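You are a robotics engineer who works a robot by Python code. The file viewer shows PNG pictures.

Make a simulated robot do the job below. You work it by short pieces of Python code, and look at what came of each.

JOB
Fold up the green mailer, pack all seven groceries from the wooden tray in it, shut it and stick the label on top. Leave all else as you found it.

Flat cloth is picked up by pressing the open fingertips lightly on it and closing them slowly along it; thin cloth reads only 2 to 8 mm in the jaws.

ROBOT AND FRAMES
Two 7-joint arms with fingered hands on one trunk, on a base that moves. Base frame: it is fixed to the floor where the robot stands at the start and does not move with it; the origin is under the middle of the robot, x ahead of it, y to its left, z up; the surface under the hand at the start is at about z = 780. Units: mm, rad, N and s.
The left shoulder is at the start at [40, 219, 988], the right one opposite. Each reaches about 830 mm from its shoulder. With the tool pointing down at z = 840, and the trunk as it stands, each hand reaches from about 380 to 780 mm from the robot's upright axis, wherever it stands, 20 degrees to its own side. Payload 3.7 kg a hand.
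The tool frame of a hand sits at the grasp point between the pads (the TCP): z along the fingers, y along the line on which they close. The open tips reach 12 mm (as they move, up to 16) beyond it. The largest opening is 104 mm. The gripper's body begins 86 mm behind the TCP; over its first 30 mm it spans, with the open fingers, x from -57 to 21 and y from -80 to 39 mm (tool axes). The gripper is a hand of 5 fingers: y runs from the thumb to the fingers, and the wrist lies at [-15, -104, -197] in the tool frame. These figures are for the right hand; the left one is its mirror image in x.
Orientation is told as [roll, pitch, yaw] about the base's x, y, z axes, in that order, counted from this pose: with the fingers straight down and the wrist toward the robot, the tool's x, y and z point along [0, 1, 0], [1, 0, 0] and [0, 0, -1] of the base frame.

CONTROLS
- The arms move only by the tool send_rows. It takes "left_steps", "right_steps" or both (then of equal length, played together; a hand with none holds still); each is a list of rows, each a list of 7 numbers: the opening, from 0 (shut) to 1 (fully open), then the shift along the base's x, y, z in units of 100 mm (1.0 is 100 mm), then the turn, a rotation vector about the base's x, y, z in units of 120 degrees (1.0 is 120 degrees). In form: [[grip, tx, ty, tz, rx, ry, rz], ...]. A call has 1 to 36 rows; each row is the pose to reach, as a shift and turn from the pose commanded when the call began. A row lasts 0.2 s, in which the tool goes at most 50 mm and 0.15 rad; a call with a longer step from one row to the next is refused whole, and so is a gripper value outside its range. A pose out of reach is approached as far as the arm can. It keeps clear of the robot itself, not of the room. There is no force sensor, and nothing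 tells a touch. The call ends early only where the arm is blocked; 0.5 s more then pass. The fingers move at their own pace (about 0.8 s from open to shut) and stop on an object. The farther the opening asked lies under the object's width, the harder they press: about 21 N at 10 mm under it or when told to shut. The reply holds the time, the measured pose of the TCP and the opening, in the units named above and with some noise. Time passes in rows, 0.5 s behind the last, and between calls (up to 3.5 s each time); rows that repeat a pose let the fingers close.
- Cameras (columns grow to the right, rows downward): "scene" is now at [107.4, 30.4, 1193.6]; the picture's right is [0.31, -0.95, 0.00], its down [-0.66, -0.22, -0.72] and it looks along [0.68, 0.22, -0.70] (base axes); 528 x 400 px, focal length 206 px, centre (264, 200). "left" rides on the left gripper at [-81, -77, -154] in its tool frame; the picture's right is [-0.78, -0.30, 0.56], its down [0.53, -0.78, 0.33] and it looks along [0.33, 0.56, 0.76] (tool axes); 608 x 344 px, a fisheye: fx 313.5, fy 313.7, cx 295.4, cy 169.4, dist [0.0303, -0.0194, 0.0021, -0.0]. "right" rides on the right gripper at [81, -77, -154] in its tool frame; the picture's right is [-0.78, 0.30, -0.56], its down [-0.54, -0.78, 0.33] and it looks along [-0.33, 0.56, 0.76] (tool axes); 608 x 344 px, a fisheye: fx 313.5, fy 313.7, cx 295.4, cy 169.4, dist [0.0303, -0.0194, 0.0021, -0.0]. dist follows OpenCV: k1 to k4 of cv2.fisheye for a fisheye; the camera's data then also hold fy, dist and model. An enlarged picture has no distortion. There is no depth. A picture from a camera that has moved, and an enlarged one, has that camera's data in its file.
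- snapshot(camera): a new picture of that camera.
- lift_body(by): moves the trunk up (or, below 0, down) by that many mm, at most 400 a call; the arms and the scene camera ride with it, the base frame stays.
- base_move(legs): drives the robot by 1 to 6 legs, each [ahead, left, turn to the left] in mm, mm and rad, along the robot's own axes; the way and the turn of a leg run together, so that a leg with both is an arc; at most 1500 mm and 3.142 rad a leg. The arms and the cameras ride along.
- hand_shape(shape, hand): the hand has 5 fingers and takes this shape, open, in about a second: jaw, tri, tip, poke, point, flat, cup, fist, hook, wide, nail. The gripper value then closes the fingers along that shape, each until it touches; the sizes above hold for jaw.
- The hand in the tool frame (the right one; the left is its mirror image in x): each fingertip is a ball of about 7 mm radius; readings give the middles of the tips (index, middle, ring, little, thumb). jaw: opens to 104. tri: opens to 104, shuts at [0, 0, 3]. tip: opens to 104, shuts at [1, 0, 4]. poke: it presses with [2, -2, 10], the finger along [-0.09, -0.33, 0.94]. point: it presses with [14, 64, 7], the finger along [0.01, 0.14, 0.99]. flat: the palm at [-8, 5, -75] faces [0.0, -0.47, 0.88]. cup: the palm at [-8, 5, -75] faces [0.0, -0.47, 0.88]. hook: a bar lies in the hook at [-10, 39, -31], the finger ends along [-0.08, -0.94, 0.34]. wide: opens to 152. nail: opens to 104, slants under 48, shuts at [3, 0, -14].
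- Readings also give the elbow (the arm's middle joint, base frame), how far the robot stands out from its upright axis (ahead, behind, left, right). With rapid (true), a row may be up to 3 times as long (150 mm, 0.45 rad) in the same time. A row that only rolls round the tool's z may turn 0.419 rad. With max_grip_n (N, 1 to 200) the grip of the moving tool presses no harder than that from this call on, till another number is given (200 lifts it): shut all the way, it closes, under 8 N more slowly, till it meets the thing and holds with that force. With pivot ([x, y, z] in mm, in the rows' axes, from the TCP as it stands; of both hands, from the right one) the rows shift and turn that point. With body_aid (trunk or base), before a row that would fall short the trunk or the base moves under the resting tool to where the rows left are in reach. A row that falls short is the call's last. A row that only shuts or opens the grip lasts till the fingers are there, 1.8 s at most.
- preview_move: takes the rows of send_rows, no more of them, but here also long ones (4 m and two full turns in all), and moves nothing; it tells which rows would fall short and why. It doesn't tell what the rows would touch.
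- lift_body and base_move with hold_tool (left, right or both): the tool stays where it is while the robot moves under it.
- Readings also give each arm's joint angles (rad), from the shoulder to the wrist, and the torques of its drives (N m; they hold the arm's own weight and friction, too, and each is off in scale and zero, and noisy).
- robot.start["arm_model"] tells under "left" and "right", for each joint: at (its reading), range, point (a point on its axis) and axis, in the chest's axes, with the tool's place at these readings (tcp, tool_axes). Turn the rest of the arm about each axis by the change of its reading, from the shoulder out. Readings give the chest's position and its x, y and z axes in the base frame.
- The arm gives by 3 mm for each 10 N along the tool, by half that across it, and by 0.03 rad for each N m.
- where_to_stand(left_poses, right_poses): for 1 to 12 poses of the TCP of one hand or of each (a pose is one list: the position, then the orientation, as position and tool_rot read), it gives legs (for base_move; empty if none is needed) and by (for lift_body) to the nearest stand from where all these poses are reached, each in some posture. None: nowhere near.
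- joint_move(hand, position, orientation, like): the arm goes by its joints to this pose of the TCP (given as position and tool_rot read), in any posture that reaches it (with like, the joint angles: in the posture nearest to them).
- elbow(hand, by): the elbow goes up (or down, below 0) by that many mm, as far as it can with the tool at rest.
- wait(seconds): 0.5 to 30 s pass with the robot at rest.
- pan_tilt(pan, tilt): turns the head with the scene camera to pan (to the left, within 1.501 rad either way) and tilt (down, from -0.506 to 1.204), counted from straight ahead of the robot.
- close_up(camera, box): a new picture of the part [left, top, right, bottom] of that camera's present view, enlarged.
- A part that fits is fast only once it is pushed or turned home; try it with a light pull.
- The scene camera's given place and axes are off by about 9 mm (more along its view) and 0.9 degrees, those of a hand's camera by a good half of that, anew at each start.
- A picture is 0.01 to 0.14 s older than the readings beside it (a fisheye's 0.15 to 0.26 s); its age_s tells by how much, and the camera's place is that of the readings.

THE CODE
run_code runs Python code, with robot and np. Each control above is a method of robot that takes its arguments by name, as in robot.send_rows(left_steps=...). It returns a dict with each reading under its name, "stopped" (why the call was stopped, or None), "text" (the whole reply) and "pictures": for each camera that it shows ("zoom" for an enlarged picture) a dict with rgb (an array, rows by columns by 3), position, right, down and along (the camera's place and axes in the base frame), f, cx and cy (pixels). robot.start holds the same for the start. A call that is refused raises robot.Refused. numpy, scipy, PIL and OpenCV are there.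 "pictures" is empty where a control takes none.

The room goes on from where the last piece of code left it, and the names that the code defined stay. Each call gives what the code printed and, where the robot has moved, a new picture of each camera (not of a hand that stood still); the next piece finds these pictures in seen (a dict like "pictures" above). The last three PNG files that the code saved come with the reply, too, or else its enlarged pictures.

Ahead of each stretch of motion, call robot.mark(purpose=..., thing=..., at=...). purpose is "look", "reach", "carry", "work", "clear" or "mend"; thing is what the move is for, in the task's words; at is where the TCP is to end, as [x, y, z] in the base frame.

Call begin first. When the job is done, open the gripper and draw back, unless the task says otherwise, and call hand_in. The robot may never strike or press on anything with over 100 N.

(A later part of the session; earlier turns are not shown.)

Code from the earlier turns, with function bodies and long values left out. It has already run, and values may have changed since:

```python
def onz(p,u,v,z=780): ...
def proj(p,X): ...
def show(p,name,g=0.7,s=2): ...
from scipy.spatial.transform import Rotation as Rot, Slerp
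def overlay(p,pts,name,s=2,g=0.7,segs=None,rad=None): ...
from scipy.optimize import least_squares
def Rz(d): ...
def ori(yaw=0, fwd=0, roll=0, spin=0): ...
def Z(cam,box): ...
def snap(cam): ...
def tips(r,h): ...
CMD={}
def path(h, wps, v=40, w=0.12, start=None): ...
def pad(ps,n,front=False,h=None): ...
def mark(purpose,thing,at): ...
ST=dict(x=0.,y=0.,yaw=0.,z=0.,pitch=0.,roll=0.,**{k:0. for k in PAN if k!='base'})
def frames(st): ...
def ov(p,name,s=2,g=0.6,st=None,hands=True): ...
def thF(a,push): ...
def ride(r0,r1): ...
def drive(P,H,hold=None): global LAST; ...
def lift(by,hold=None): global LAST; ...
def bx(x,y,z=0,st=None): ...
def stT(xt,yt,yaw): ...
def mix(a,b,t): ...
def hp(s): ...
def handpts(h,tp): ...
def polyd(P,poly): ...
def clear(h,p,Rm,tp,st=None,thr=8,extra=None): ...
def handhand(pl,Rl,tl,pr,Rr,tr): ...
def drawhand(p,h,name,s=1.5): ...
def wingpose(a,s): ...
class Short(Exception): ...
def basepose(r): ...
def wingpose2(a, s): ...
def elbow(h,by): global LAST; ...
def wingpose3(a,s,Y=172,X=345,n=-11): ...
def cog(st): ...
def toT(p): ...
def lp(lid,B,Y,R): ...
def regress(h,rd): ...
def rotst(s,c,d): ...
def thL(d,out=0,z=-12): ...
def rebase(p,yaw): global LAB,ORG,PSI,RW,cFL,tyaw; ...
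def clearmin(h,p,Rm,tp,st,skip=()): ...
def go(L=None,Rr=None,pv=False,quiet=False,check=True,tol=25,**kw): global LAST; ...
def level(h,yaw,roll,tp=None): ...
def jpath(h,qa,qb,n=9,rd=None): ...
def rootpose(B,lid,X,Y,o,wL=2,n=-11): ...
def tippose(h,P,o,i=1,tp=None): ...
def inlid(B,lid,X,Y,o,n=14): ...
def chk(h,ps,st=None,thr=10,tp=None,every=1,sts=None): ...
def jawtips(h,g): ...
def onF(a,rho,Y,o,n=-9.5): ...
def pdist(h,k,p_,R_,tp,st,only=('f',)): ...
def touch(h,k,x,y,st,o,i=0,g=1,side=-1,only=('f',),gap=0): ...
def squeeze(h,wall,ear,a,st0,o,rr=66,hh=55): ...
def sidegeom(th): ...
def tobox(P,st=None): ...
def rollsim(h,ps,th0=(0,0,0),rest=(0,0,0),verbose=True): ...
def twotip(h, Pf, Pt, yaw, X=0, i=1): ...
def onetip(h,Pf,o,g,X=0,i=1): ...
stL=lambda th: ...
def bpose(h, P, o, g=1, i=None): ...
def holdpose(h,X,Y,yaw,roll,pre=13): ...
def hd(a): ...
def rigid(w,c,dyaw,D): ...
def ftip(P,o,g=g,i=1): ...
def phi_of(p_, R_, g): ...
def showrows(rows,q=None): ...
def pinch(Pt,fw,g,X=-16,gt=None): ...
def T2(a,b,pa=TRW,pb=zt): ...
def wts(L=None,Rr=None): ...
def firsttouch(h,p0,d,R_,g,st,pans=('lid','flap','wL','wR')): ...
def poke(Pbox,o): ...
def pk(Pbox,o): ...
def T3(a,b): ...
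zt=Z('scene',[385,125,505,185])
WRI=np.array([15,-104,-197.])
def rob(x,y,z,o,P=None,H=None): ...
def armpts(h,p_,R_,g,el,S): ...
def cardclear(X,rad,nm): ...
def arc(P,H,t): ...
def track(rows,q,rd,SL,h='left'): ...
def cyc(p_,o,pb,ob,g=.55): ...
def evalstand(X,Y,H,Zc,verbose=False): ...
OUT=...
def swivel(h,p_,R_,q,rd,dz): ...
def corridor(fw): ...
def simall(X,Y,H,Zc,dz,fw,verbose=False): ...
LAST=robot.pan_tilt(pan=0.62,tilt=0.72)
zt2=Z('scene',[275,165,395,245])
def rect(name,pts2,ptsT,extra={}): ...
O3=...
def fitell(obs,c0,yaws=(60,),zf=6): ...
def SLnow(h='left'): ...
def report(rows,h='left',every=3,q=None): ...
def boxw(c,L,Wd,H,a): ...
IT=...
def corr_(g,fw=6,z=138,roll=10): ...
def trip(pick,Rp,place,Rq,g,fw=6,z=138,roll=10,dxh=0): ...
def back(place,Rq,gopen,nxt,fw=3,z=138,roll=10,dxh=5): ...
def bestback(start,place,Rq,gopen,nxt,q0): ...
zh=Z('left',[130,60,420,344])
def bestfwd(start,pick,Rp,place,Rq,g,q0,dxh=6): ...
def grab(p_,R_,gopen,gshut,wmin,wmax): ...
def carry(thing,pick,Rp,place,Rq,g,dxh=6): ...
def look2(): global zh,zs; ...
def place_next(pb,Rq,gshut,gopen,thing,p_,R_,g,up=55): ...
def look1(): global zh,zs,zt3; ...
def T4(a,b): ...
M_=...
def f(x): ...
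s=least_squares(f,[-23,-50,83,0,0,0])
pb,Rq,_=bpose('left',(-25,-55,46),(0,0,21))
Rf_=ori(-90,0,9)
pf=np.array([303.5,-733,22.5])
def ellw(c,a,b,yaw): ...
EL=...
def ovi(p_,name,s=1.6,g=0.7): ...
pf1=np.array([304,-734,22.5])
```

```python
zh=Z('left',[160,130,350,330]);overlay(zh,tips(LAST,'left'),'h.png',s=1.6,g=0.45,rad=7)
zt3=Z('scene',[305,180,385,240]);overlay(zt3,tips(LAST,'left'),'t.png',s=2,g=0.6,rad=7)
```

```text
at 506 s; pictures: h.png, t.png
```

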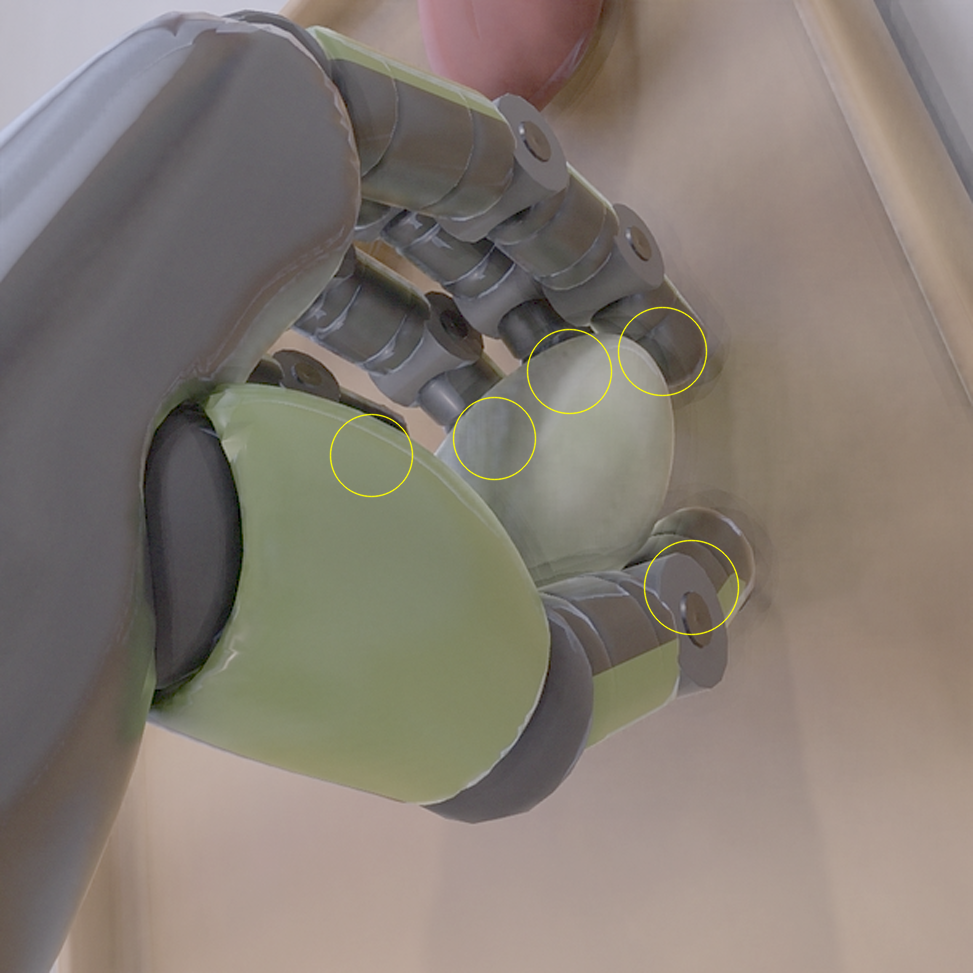

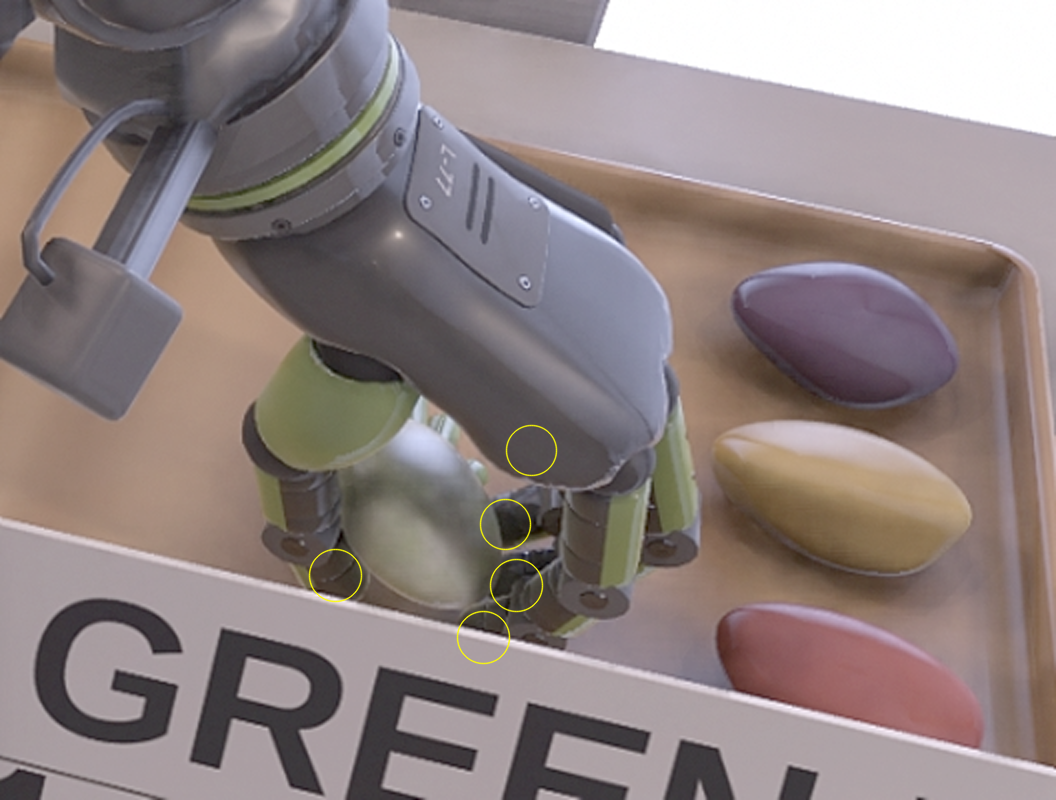

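```python
rL=pad(path('left',[(None,None,0.08,4)]),5)
go(L=rL);print(tips(LAST,'left').round(1).tolist())
zh=Z('left',[160,130,350,330]);overlay(zh,tips(LAST,'left'),'h.png',s=1.4,g=0.45,rad=7)
zt3=Z('scene',[305,180,385,240]);overlay(zt3,tips(LAST,'left'),'t.png',s=2,g=0.6,rad=7)
```

```text
t 507.2 stopped None
 left p [ 305.1 -732.9   19.2] err [ 1.1  1.1 -3.3] yfr [-90.   -0.1   9.1] w 20.6 jaw q [1.05, 0.48, -0.91, 1.21, 1.35, -1.18, -0.86] elb [  77. -430.  178.]
[[300.0, -747.3, 15.3], [316.0, -750.5, 18.2], [332.5, -750.3, 24.1], [346.4, -749.5, 37.7], [304.4, -721.2, 18.3]]
at 507 s; pictures: scene, left, h.png, t.png
```

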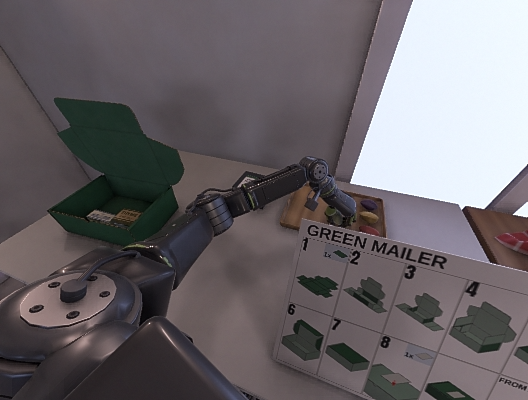

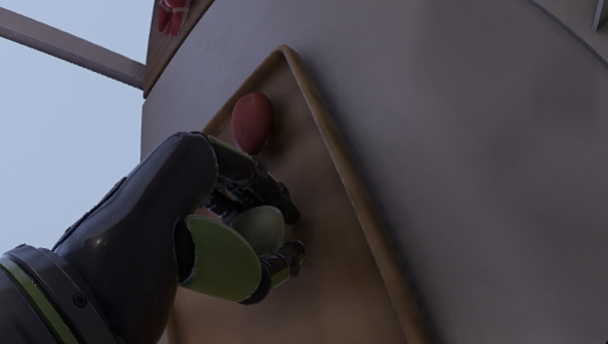

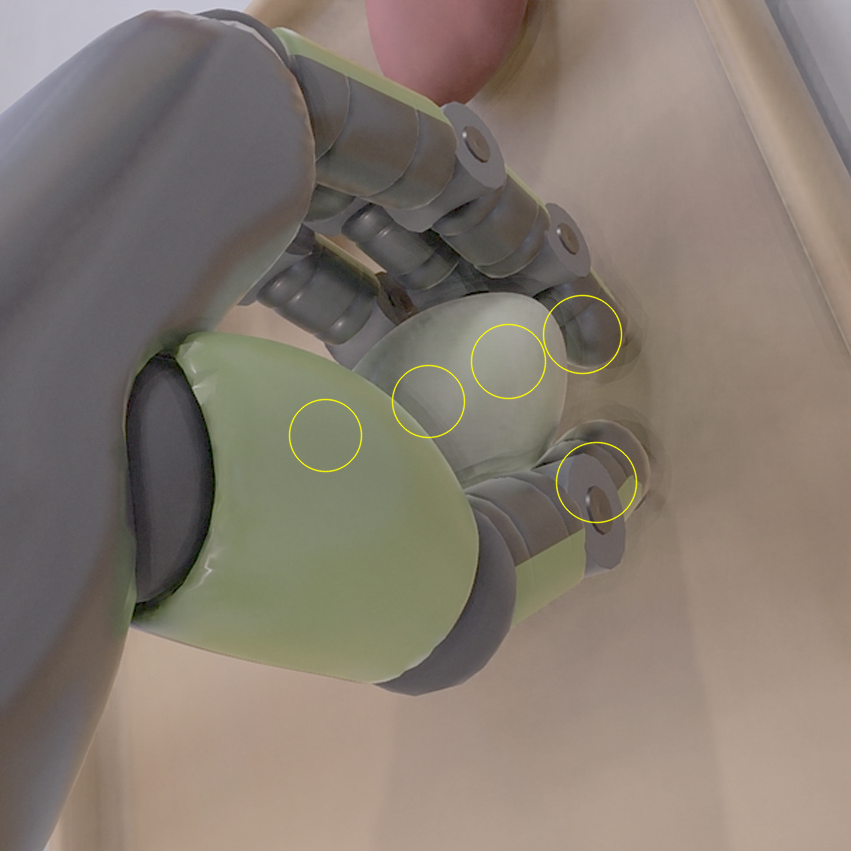

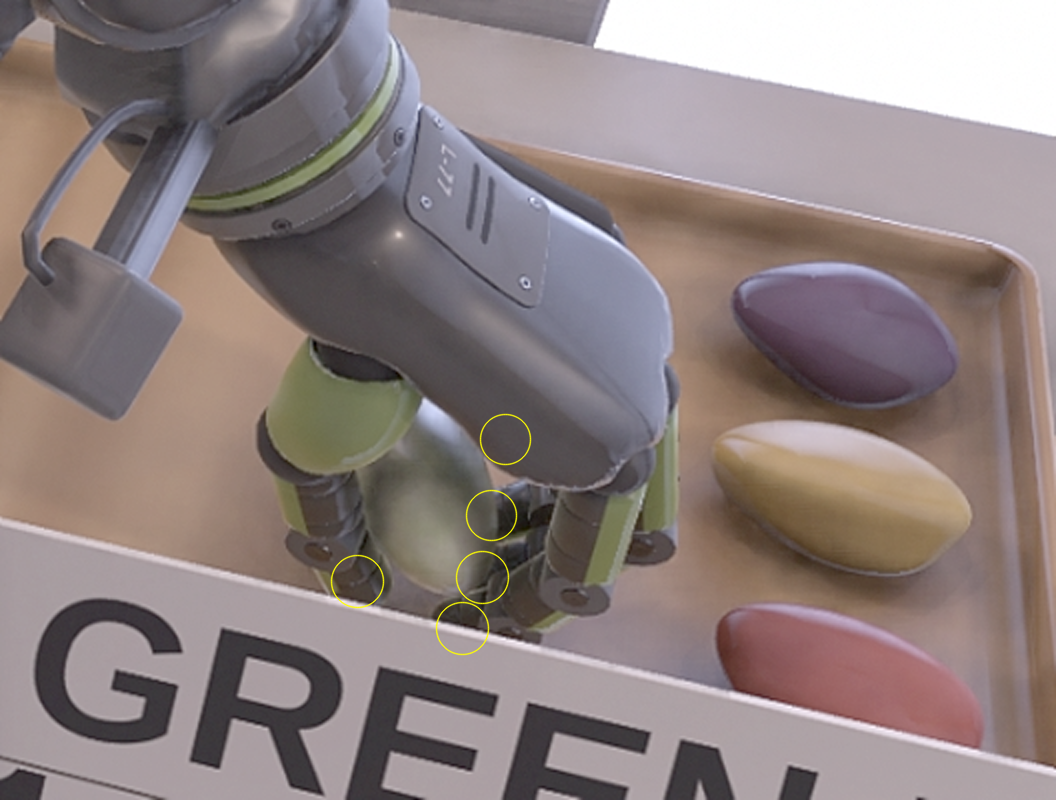

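```python
pb,Rq,_=bpose('left',(31,52,18),(0,4,9))
carry('fennel',pf1,Rf_,pb,Rq,0.08,dxh=-12);look2()
```

```text
(np.False_, np.float64(0.09), -2, 138, [1.3, 1.9, -1.8, 1.2, 2.4, -0.4, -0.9], [-198.0, -170.0, 332.0])
(np.False_, np.float64(0.1), -2, 155, [1.3, 1.9, -1.8, 1.2, 2.3, -0.4, -0.9], [-199.0, -170.0, 331.0])
clear (np.float64(13.16906815478701), 'wR:f3_0')
t 513.4 stopped None
 left p [138.5   4.7  58.5] err [ 1.5 -0.7 -4.5] yfr [4.1 4.  8.9] w 8.3 jaw q [1.2, 1.95, -1.66, 1.23, 2.18, -0.53, -0.71] elb [-212. -167.  347.]
at 513 s; pictures: scene, left, h.png, s.png
```

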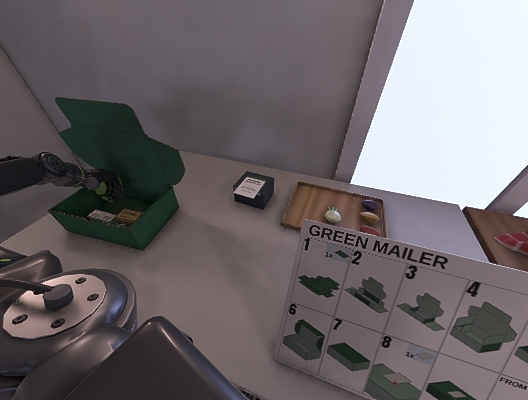

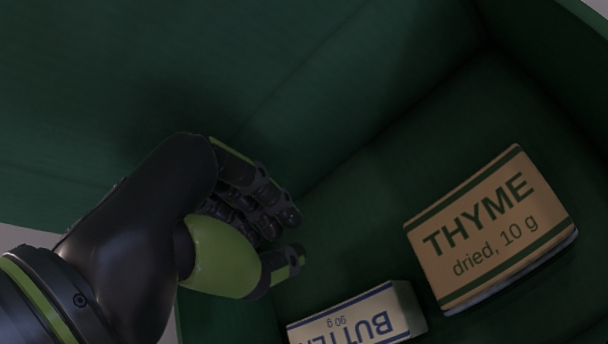

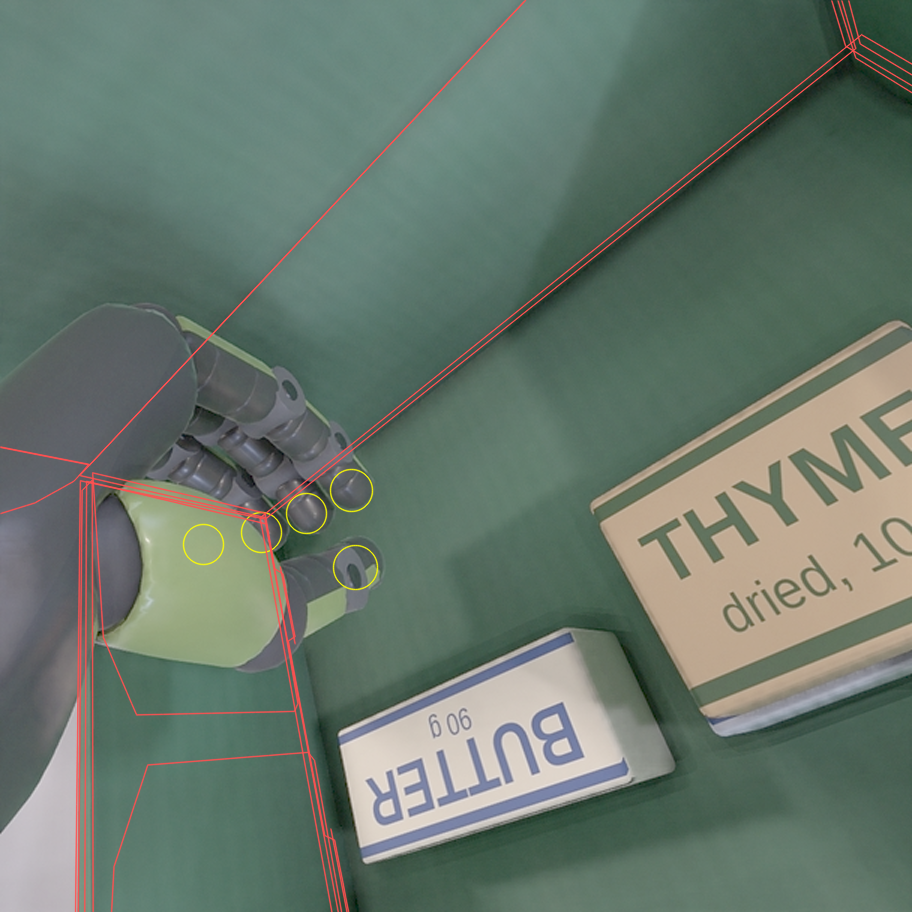

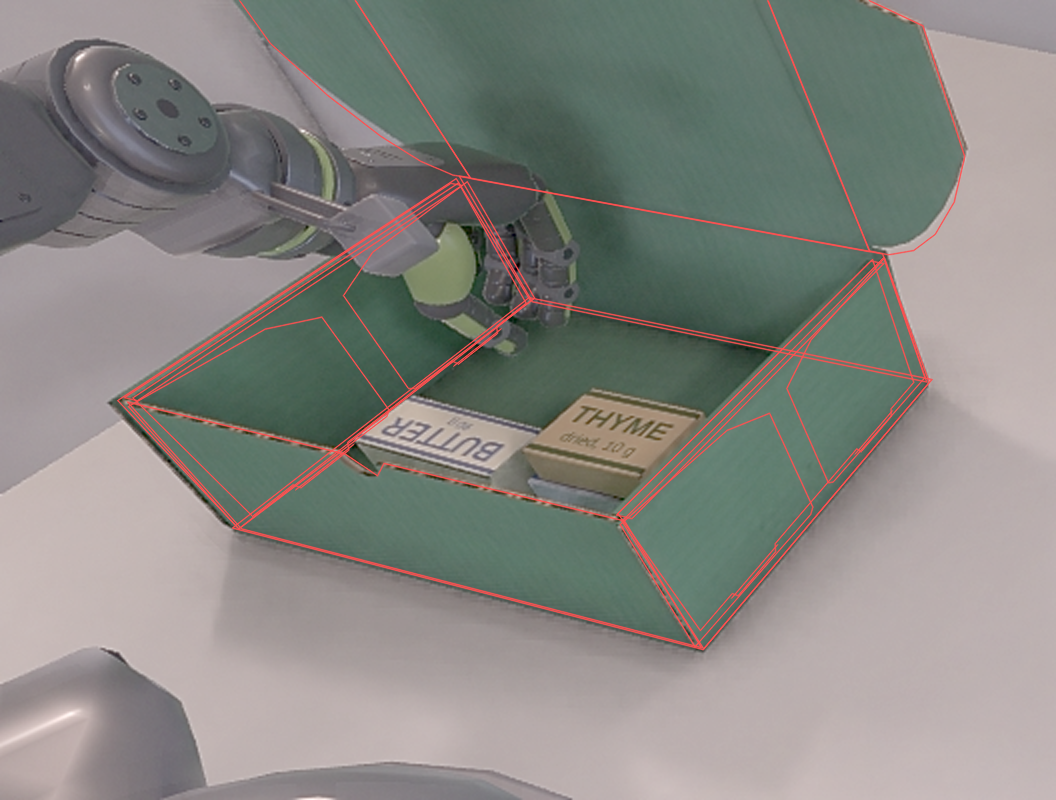

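```python
zt3=Z('scene',[305,180,395,245]);show(zt3,'t.png',g=0.7,s=2)
```

```text
at 513 s; pictures: t.png
```

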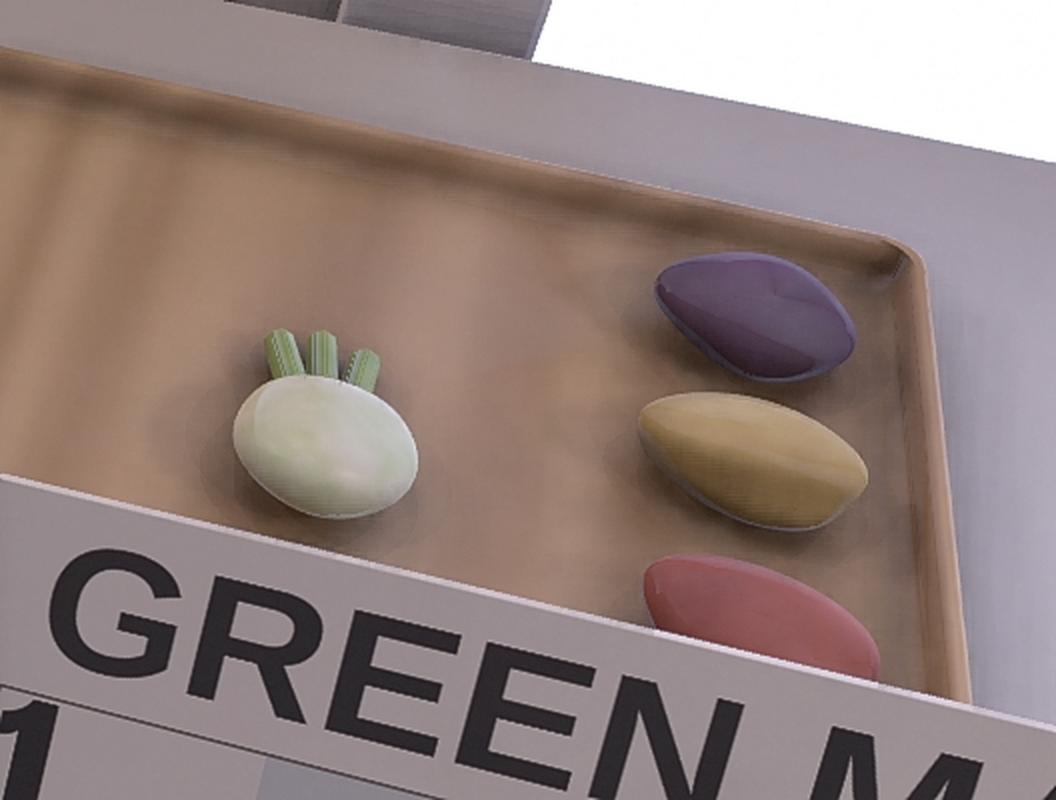

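```python
print(fitell([(zt3,2,[(233,436),(245,400),(285,378),(330,377),(380,398),(412,435),(417,465),(400,497),(345,519),(290,508),(250,478)])],(340,-720),zf=5))
c=onz(zt3,325/2,447/2,20.5);s_=onz(zt3,323/2,337/2,17);print(c,s_,np.degrees(np.arctan2(*(s_-c)[[1,0]])))
ang=np.degrees(np.arctan2(*(s_-c)[[1,0]]));EL['fen']=(tuple(c),24,25,0)
Rf_=ori(ang-90,4,3);pf=c+Rz(ang)@[-3,0,4.5];print(pf)
Rq=CMD['left'][1];nxt=(pf+[-8,6,50],Rf_,0.64);res=bestback(CMD['left'],pb,Rq,0.2,nxt,LAST['left_joint angles']);print(*res[:2],sep='\n')
rB=path('left',back(pb,Rq,0.2,nxt,*res[0][2:4],dxh=-12)[1:],v=42,w=.13)
print(min(clearmin('left',w[0],w[1],jawtips('left',w[2]),ST) for w in rB))
mark('mend','fennel',pf);go(L=rB)
zh=Z('left',[200,130,420,344]);ovi(zh,'h.png');zt3=Z('scene',[305,180,395,245]);ovi(zt3,'t.png',s=2)
```

```text
(np.float64(0.0), array([ 332.8, -717.1,   25.5,   20.4,   19.4,   82.8]))
[ 337.  -717.9   20.5] [ 388.8 -713.5   17. ] 4.925911877075099
[ 334.  -718.2   25. ]
(np.False_, np.float64(0.15), 8, 132, [1.2, 0.5, -1.0, 1.1, 1.6, -1.2, -0.8], [88.0, -421.0, 222.0])
(np.False_, np.float64(0.15), 14, 132, [1.3, 0.5, -1.1, 1.1, 1.7, -1.2, -0.9], [90.0, -415.0, 234.0])
(np.float64(17.153269311288238), 'wR:f2_5')
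t 518.8 stopped None
 left p [ 327.4 -709.1   74.9] err [ 1.4  3.1 -0.1] yfr [-85.2   4.1   3. ] w 65.0 jaw q [1.19, 0.53, -0.95, 1.1, 1.57, -1.23, -0.85] elb [  86. -418.  215.]
at 519 s; pictures: scene, left, h.png, t.png
```

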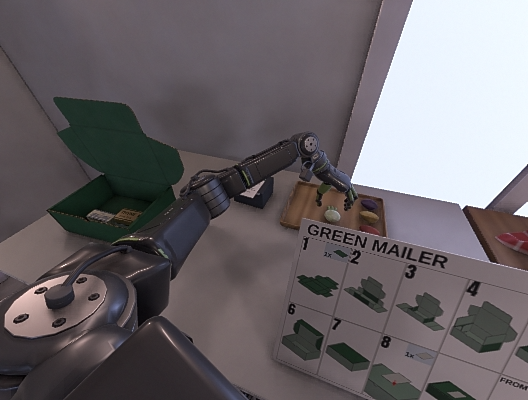

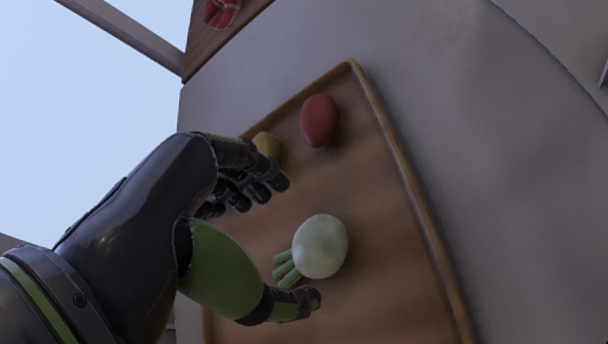

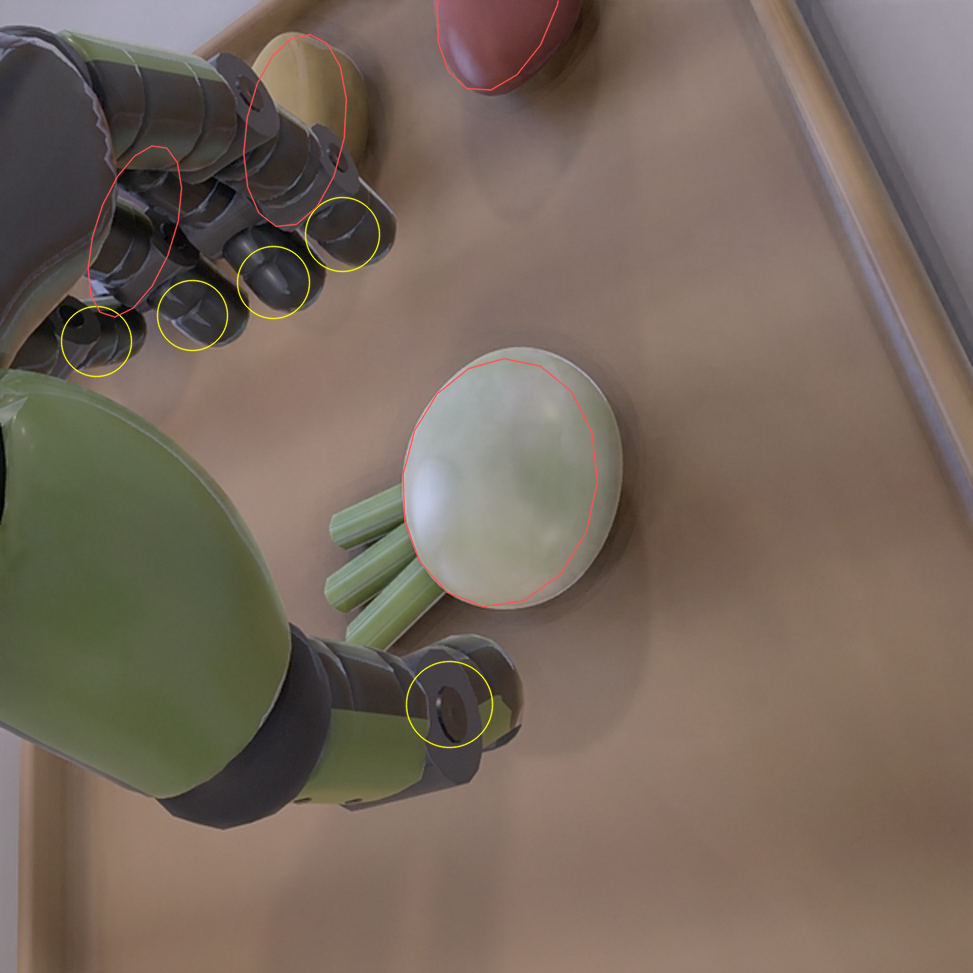

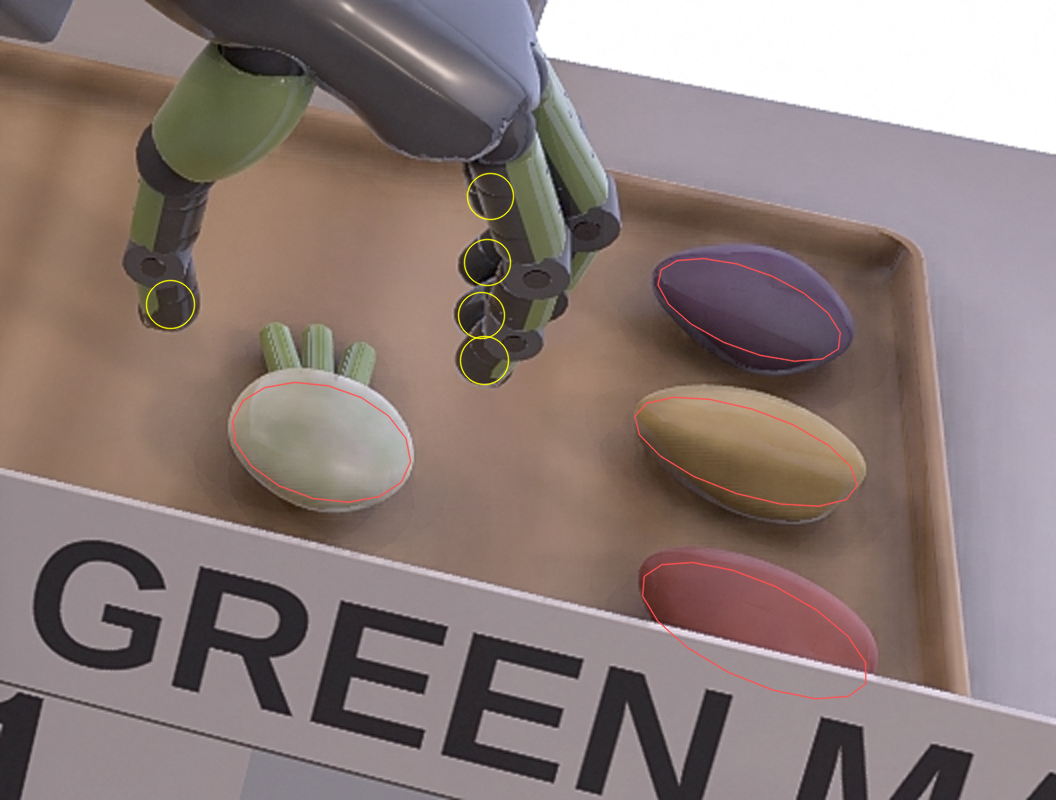

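```python
pf1=np.array([332.5,-720,26.])
rL=path('left',[(pf1+[0,0,14],Rf_,0.64,1),(pf1,Rf_,0.64,2),(pf1,Rf_,0.47,3),(pf1+[0,0,9],Rf_,0.27,6),(pf1+[0,0,12],Rf_,0.1,3)]);rL=pad(rL,len(rL)+1)
go(L=rL,max_grip_n=9);print(tips(LAST,'left').round(1).tolist())
zh=Z('left',[160,130,350,330]);overlay(zh,tips(LAST,'left'),'h.png',s=1.4,g=0.45,rad=7)
zt3=Z('scene',[300,175,380,235]);overlay(zt3,tips(LAST,'left'),'t.png',s=2,g=0.6,rad=7)
```

```text
t 523.5 stopped None
 left p [ 332.7 -717.5   37.1] err [ 0.2  2.5 -0.9] yfr [-85.2   4.1   3. ] w 45.7 jaw q [1.16, 0.48, -0.98, 1.01, 1.57, -1.17, -0.92] elb [  89. -429.  202.]
[[329.6, -749.1, 34.9], [347.3, -746.9, 35.9], [362.1, -741.2, 39.3], [376.2, -741.4, 55.1], [330.8, -689.0, 32.6]]
at 524 s; pictures: scene, left, h.png, t.png
```

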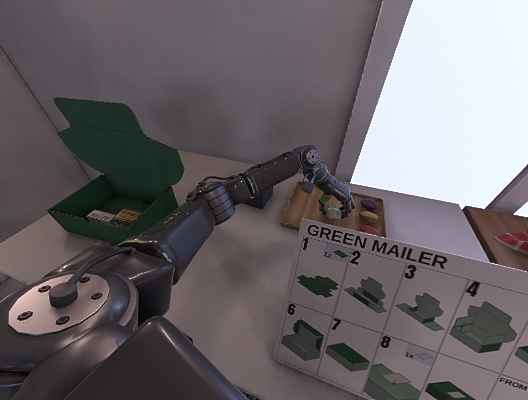

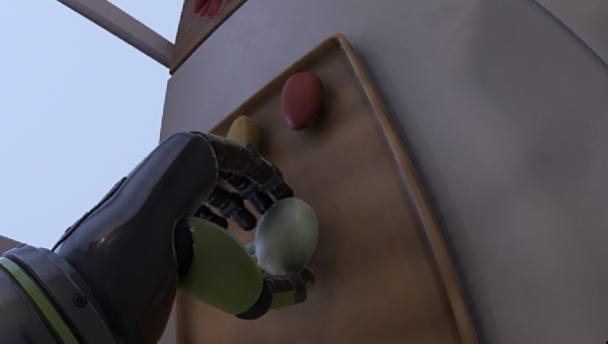

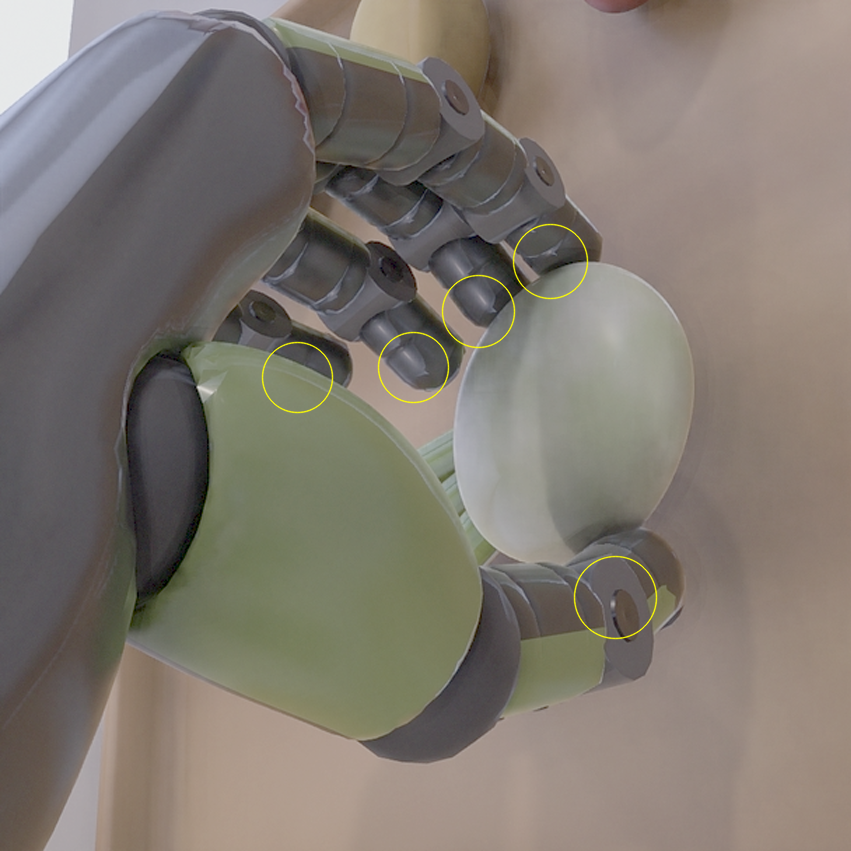

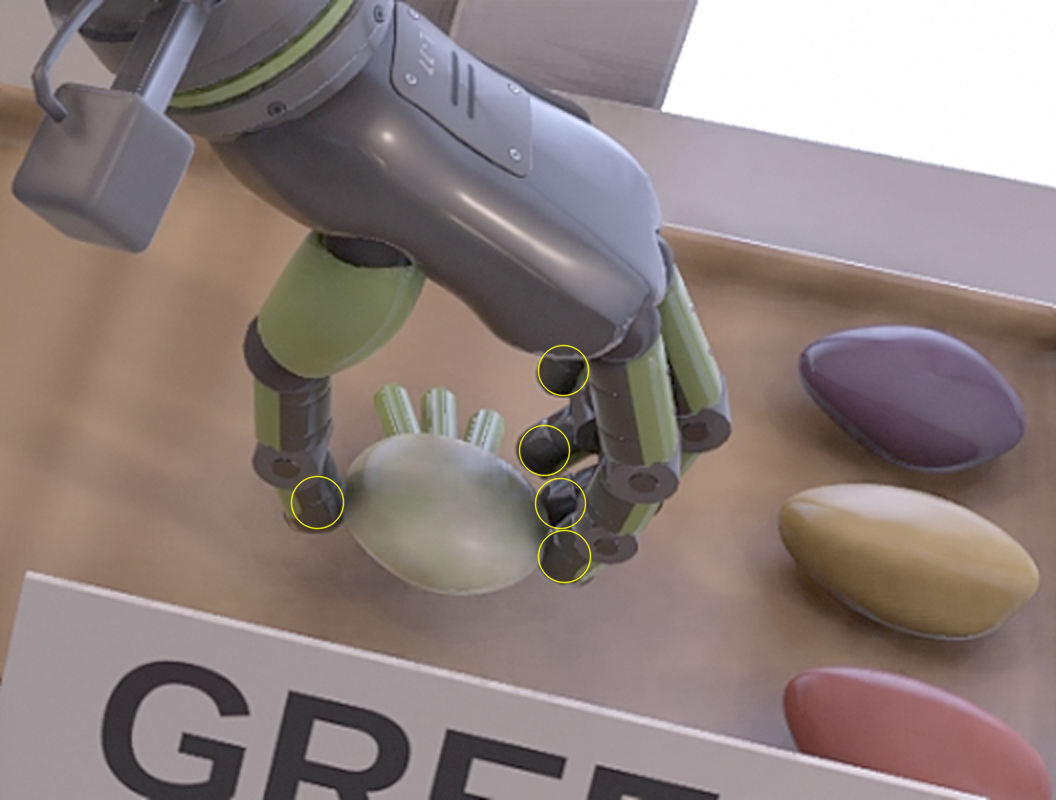

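```python
pb,Rq,_=bpose('left',(30,54,25),(0,4,3))
carry('fennel',pf1+[0,0,12],Rf_,pb,Rq,0.1,dxh=-12);look2()
```

```text
(np.False_, np.float64(0.08), -2, 138, [1.4, 1.9, -1.9, 1.0, 2.4, -0.6, -0.9], [-196.0, -170.0, 317.0])
(np.False_, np.float64(0.09), -2, 155, [1.4, 1.9, -1.9, 1.0, 2.4, -0.6, -0.9], [-197.0, -170.0, 315.0])
clear (np.float64(13.005632087122319), 'wR:f3_0')
t 529.6 stopped None
 left p [134.9  10.4  67.4] err [-1.   3.1 -2.6] yfr [4.4 3.8 2.9] w 43.5 jaw q [1.34, 1.92, -1.68, 1.09, 2.25, -0.7, -0.78] elb [-209. -166.  329.]
at 530 s; pictures: scene, left, h.png, s.png
```

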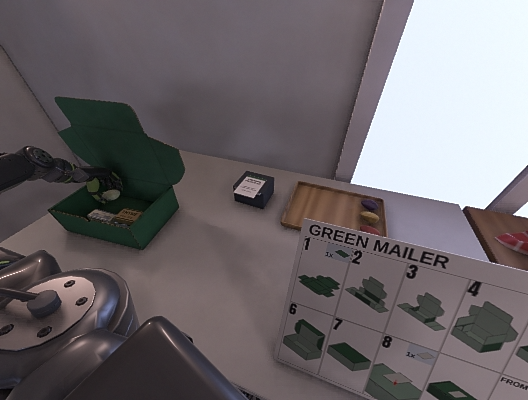

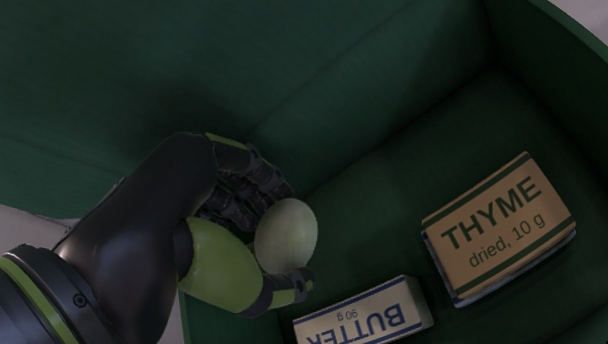

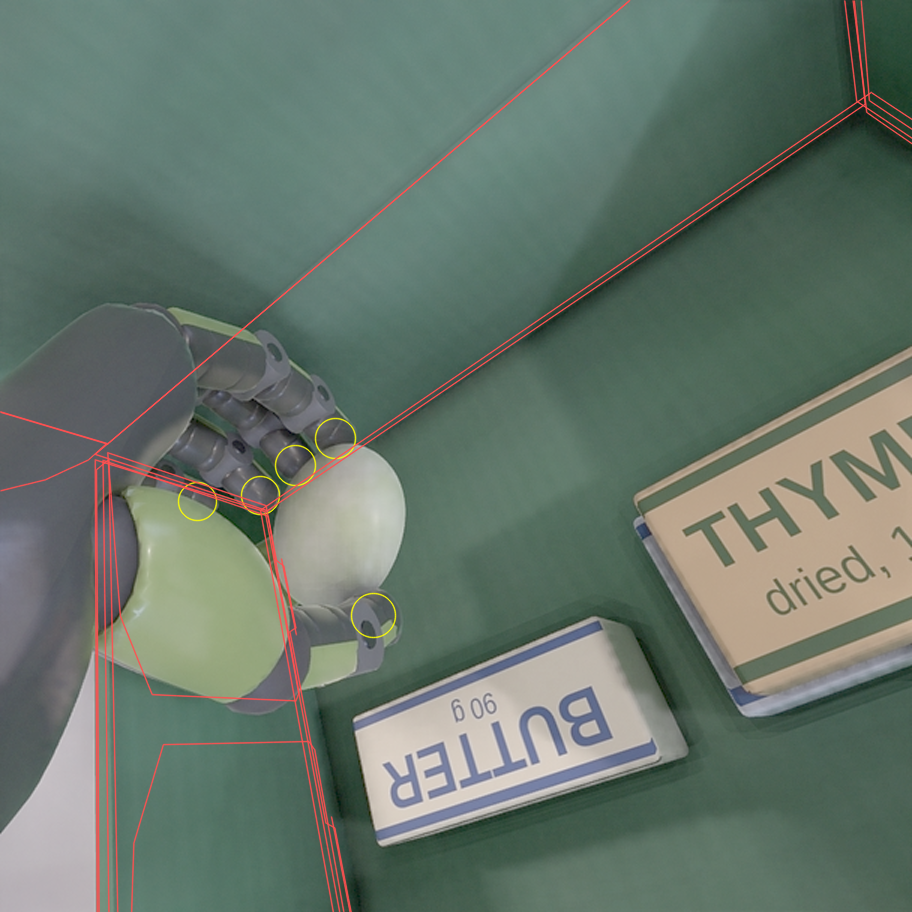

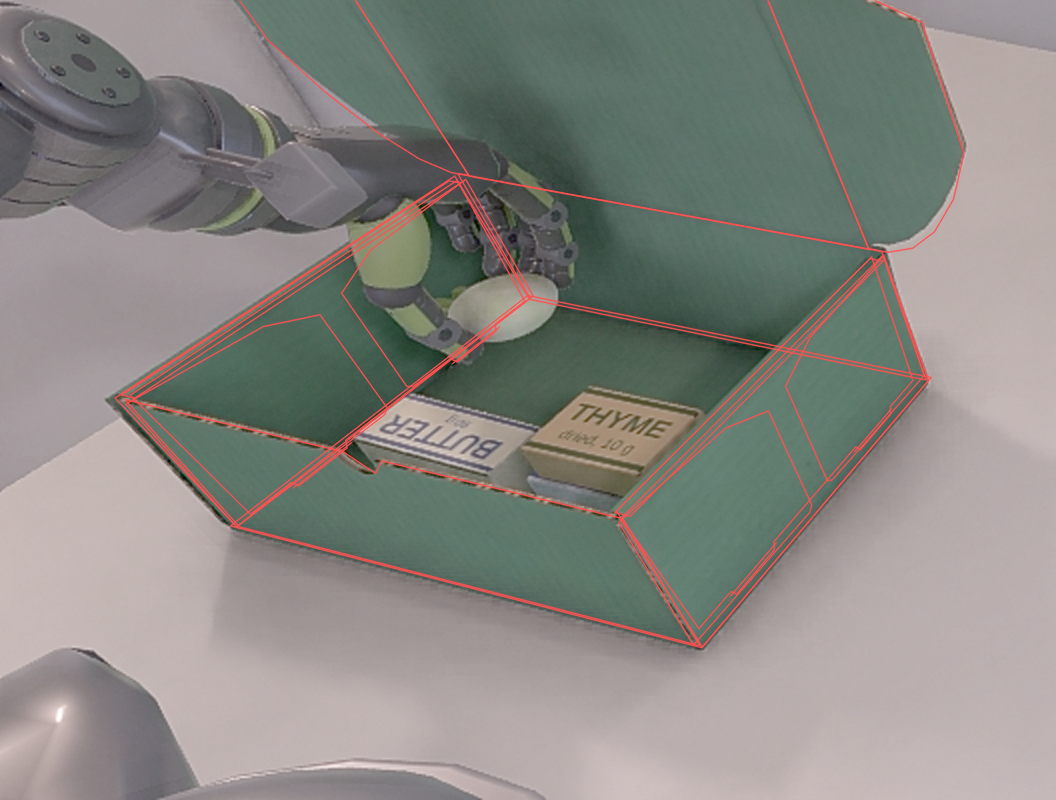

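```python
Rr_=ori(-22,4,2);pr_=np.array([303,-834,25.])+Rz(-22)@[0,-2.5,0]
place_next(pb,Rq,0.1,0.56,'red potato',pr_,Rr_,0.56)
del EL['fen'];zh=Z('left',[170,100,420,344]);ovi(zh,'h.png');zs=Z('scene',[30,150,200,270]);ov(zs,'s.png',g=0.5,hands=False);ps=snap('scene')
```

```text
(np.False_, np.float64(0.19), -4, 132, [1.2, 0.2, -1.1, 1.4, 0.6, -1.4, 0.9], [88.0, -508.0, 201.0])
(np.False_, np.float64(0.19), -4, 145, [1.2, 0.2, -1.1, 1.4, 0.5, -1.4, 0.9], [86.0, -509.0, 197.0])
(np.False_, np.float64(0.19), -4, 165, [1.1, 0.2, -1.1, 1.4, 0.5, -1.4, 0.8], [84.0, -512.0, 192.0])
card (38, 'fore') final e 0.0 [ 1.1  0.2 -1.1  1.3  0.5 -1.3  0.9] [  78. -518.  180.]
released at [136.4  10.2  23.9] 60.6
t 537.9 stopped None
 left p [ 293.1 -827.9   77.6] err [ 3.1  0.4 -2.4] yfr [-22.1   4.2   1.9] w 59.7 jaw q [1.18, 0.26, -1.12, 1.42, 0.56, -1.39, 0.87] elb [  90. -504.  200.]
at 538 s; pictures: scene, left, h.png, s.png
```

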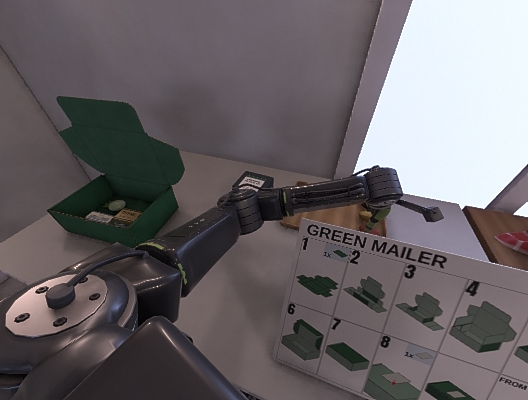

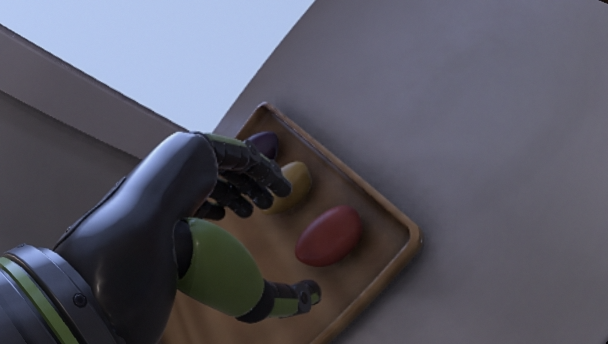

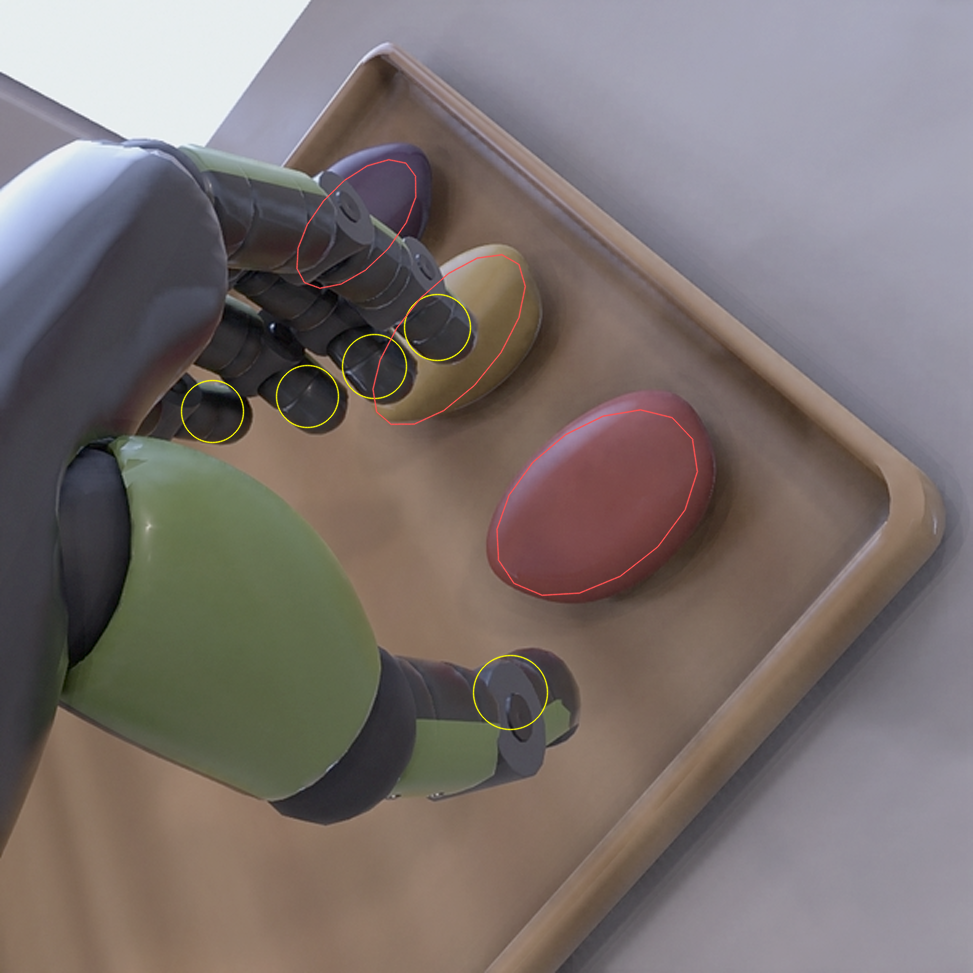

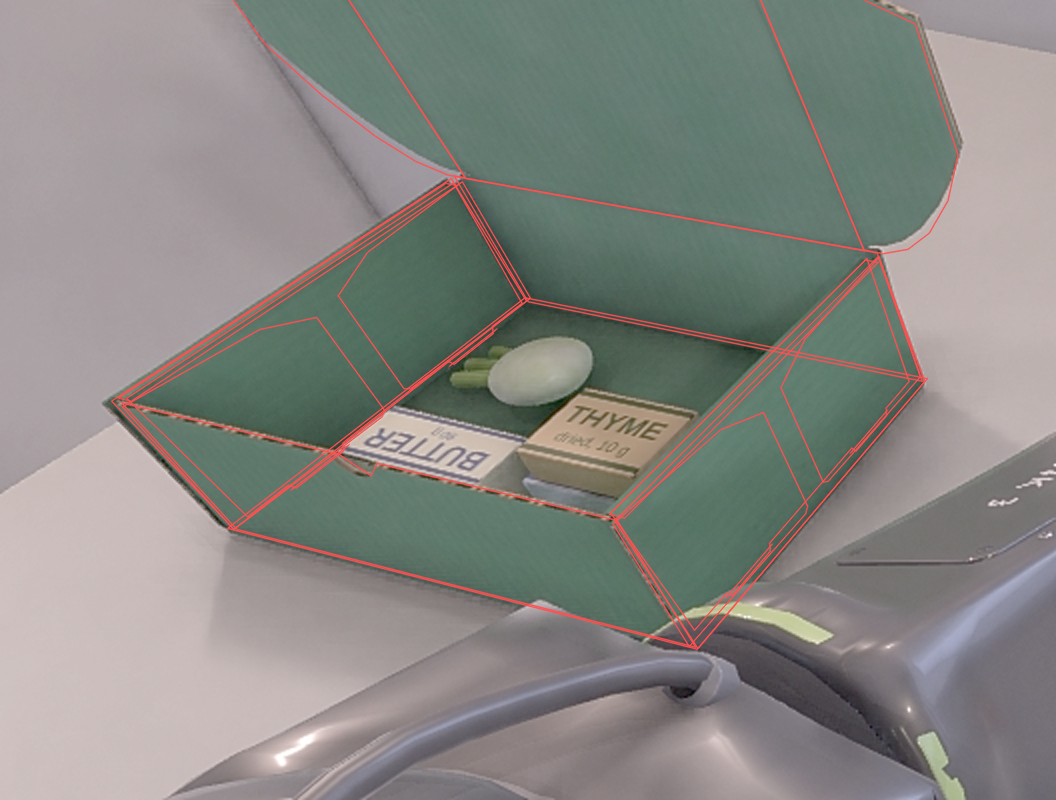

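```python
print('fennel',tobox(onz(zs,541/2,371/2,18)).round(),'stalk',tobox(onz(zs,452/2,380/2,12)).round(),'butter',[tobox(onz(zs,u/2,v/2,30)).round().tolist() for u,v in [(391,408),(524,436),(480,481)]],'thyme',[tobox(onz(zs,u/2,v/2,49.5)).round().tolist() for u,v in [(585,390),(698,411),(637,477),(519,450)]])
Or=[(487,545),(497,497),(540,440),(600,403),(655,391),(698,410),(716,460),(703,515),(660,570),(600,600),(545,601),(503,585)]
print(fitell([(zh,1.6,Or),(zt,2,OUT['red'])],(303,-834),zf=5),fitell([(zh,1.6,Or),(zt2,2,O3['red'])],(303,-834),zf=5))
```

```text
fennel [33. 61. 18.] stalk [ 17. 112.  12.] butter [[-23.0, 101.0, 30.0], [-21.0, 14.0, 30.0], [-54.0, 11.0, 30.0]] thyme [[2.0, -14.0, 49.0], [4.0, -83.0, 50.0], [-43.0, -86.0, 50.0], [-44.0, -15.0, 49.0]]
(np.float64(10.4), array([ 303.8, -833.5,   31. ,   21.6,   15. ,   74.2])) (np.float64(1.9), array([ 302.5, -834.3,   31.8,   21.3,   15.2,   71.1]))
at 538 s; pictures: none, as the robot has not moved
```

```python
print('rim',[onz(zh,u/1.6,v/1.6,19).round(1).tolist() for u,v in [(880,522),(700,722),(490,968)]])
for P in [(48,-94,23),(48,-45,23),(48,4,23)]:
    for o in [(35,12,2),(35,4,2),(45,10,0)]:
        w=bpose('left',P,o,.54);up=(w[0]+[-10,-5,100],w[1])
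        print(P,o,clear('left',w[0],w[1],jawtips('left',.54),thr=8),clear('left',*up,jawtips('left',.54),thr=8),int(np.linalg.norm(w[0]+w[1]@WRI-SLnow())))
```

```text
rim [[250.6, -873.4, 19.0], [251.7, -818.6, 19.0], [251.5, -748.6, 19.0]]
(48, -94, 23) (35, 12, 2) ['base:th10=2', 'B:f0_5=6', 'eFR:th4=2', 'eBR:th4=-4', 'RO:th2=-9', 'RB:th2=-15', 'RI:th3=-15', 'table:th10=5'] [] 383
(48, -94, 23) (35, 4, 2) ['base:th10=7', 'B:f0_3=0', 'B:f1_3=4', 'eBR:th4=1', 'lid:f0_1=2', 'RO:th3=-2', 'RB:th3=-9', 'RI:th3=-10'] [] 403
(48, -94, 23) (45, 10, 0) ['base:th10=3', 'eFR:th4=7', 'eBR:th4=-9', 'RO:th3=-11', 'RB:th2=-14', 'RI:th3=-17', 'table:th10=6'] [] 386
(48, -45, 23) (35, 12, 2) ['base:th10=2', 'B:f0_5=6', 'table:th10=5'] [] 416
(48, -45, 23) (35, 4, 2) ['base:th10=7', 'B:f0_3=0', 'B:f1_3=4', 'lid:f0_1=2'] [] 435
(48, -45, 23) (45, 10, 0) ['base:th10=3', 'table:th10=6'] [] 417
(48, 4, 23) (35, 12, 2) ['base:th10=2', 'B:f0_5=6', 'table:th10=5'] [] 452
(48, 4, 23) (35, 4, 2) ['base:th10=7', 'B:f0_3=0', 'B:f1_3=4', 'lid:f0_1=2'] [] 471
(48, 4, 23) (45, 10, 0) ['base:th10=3', 'table:th10=6'] [] 451
at 538 s; pictures: none, as the robot has not moved
```

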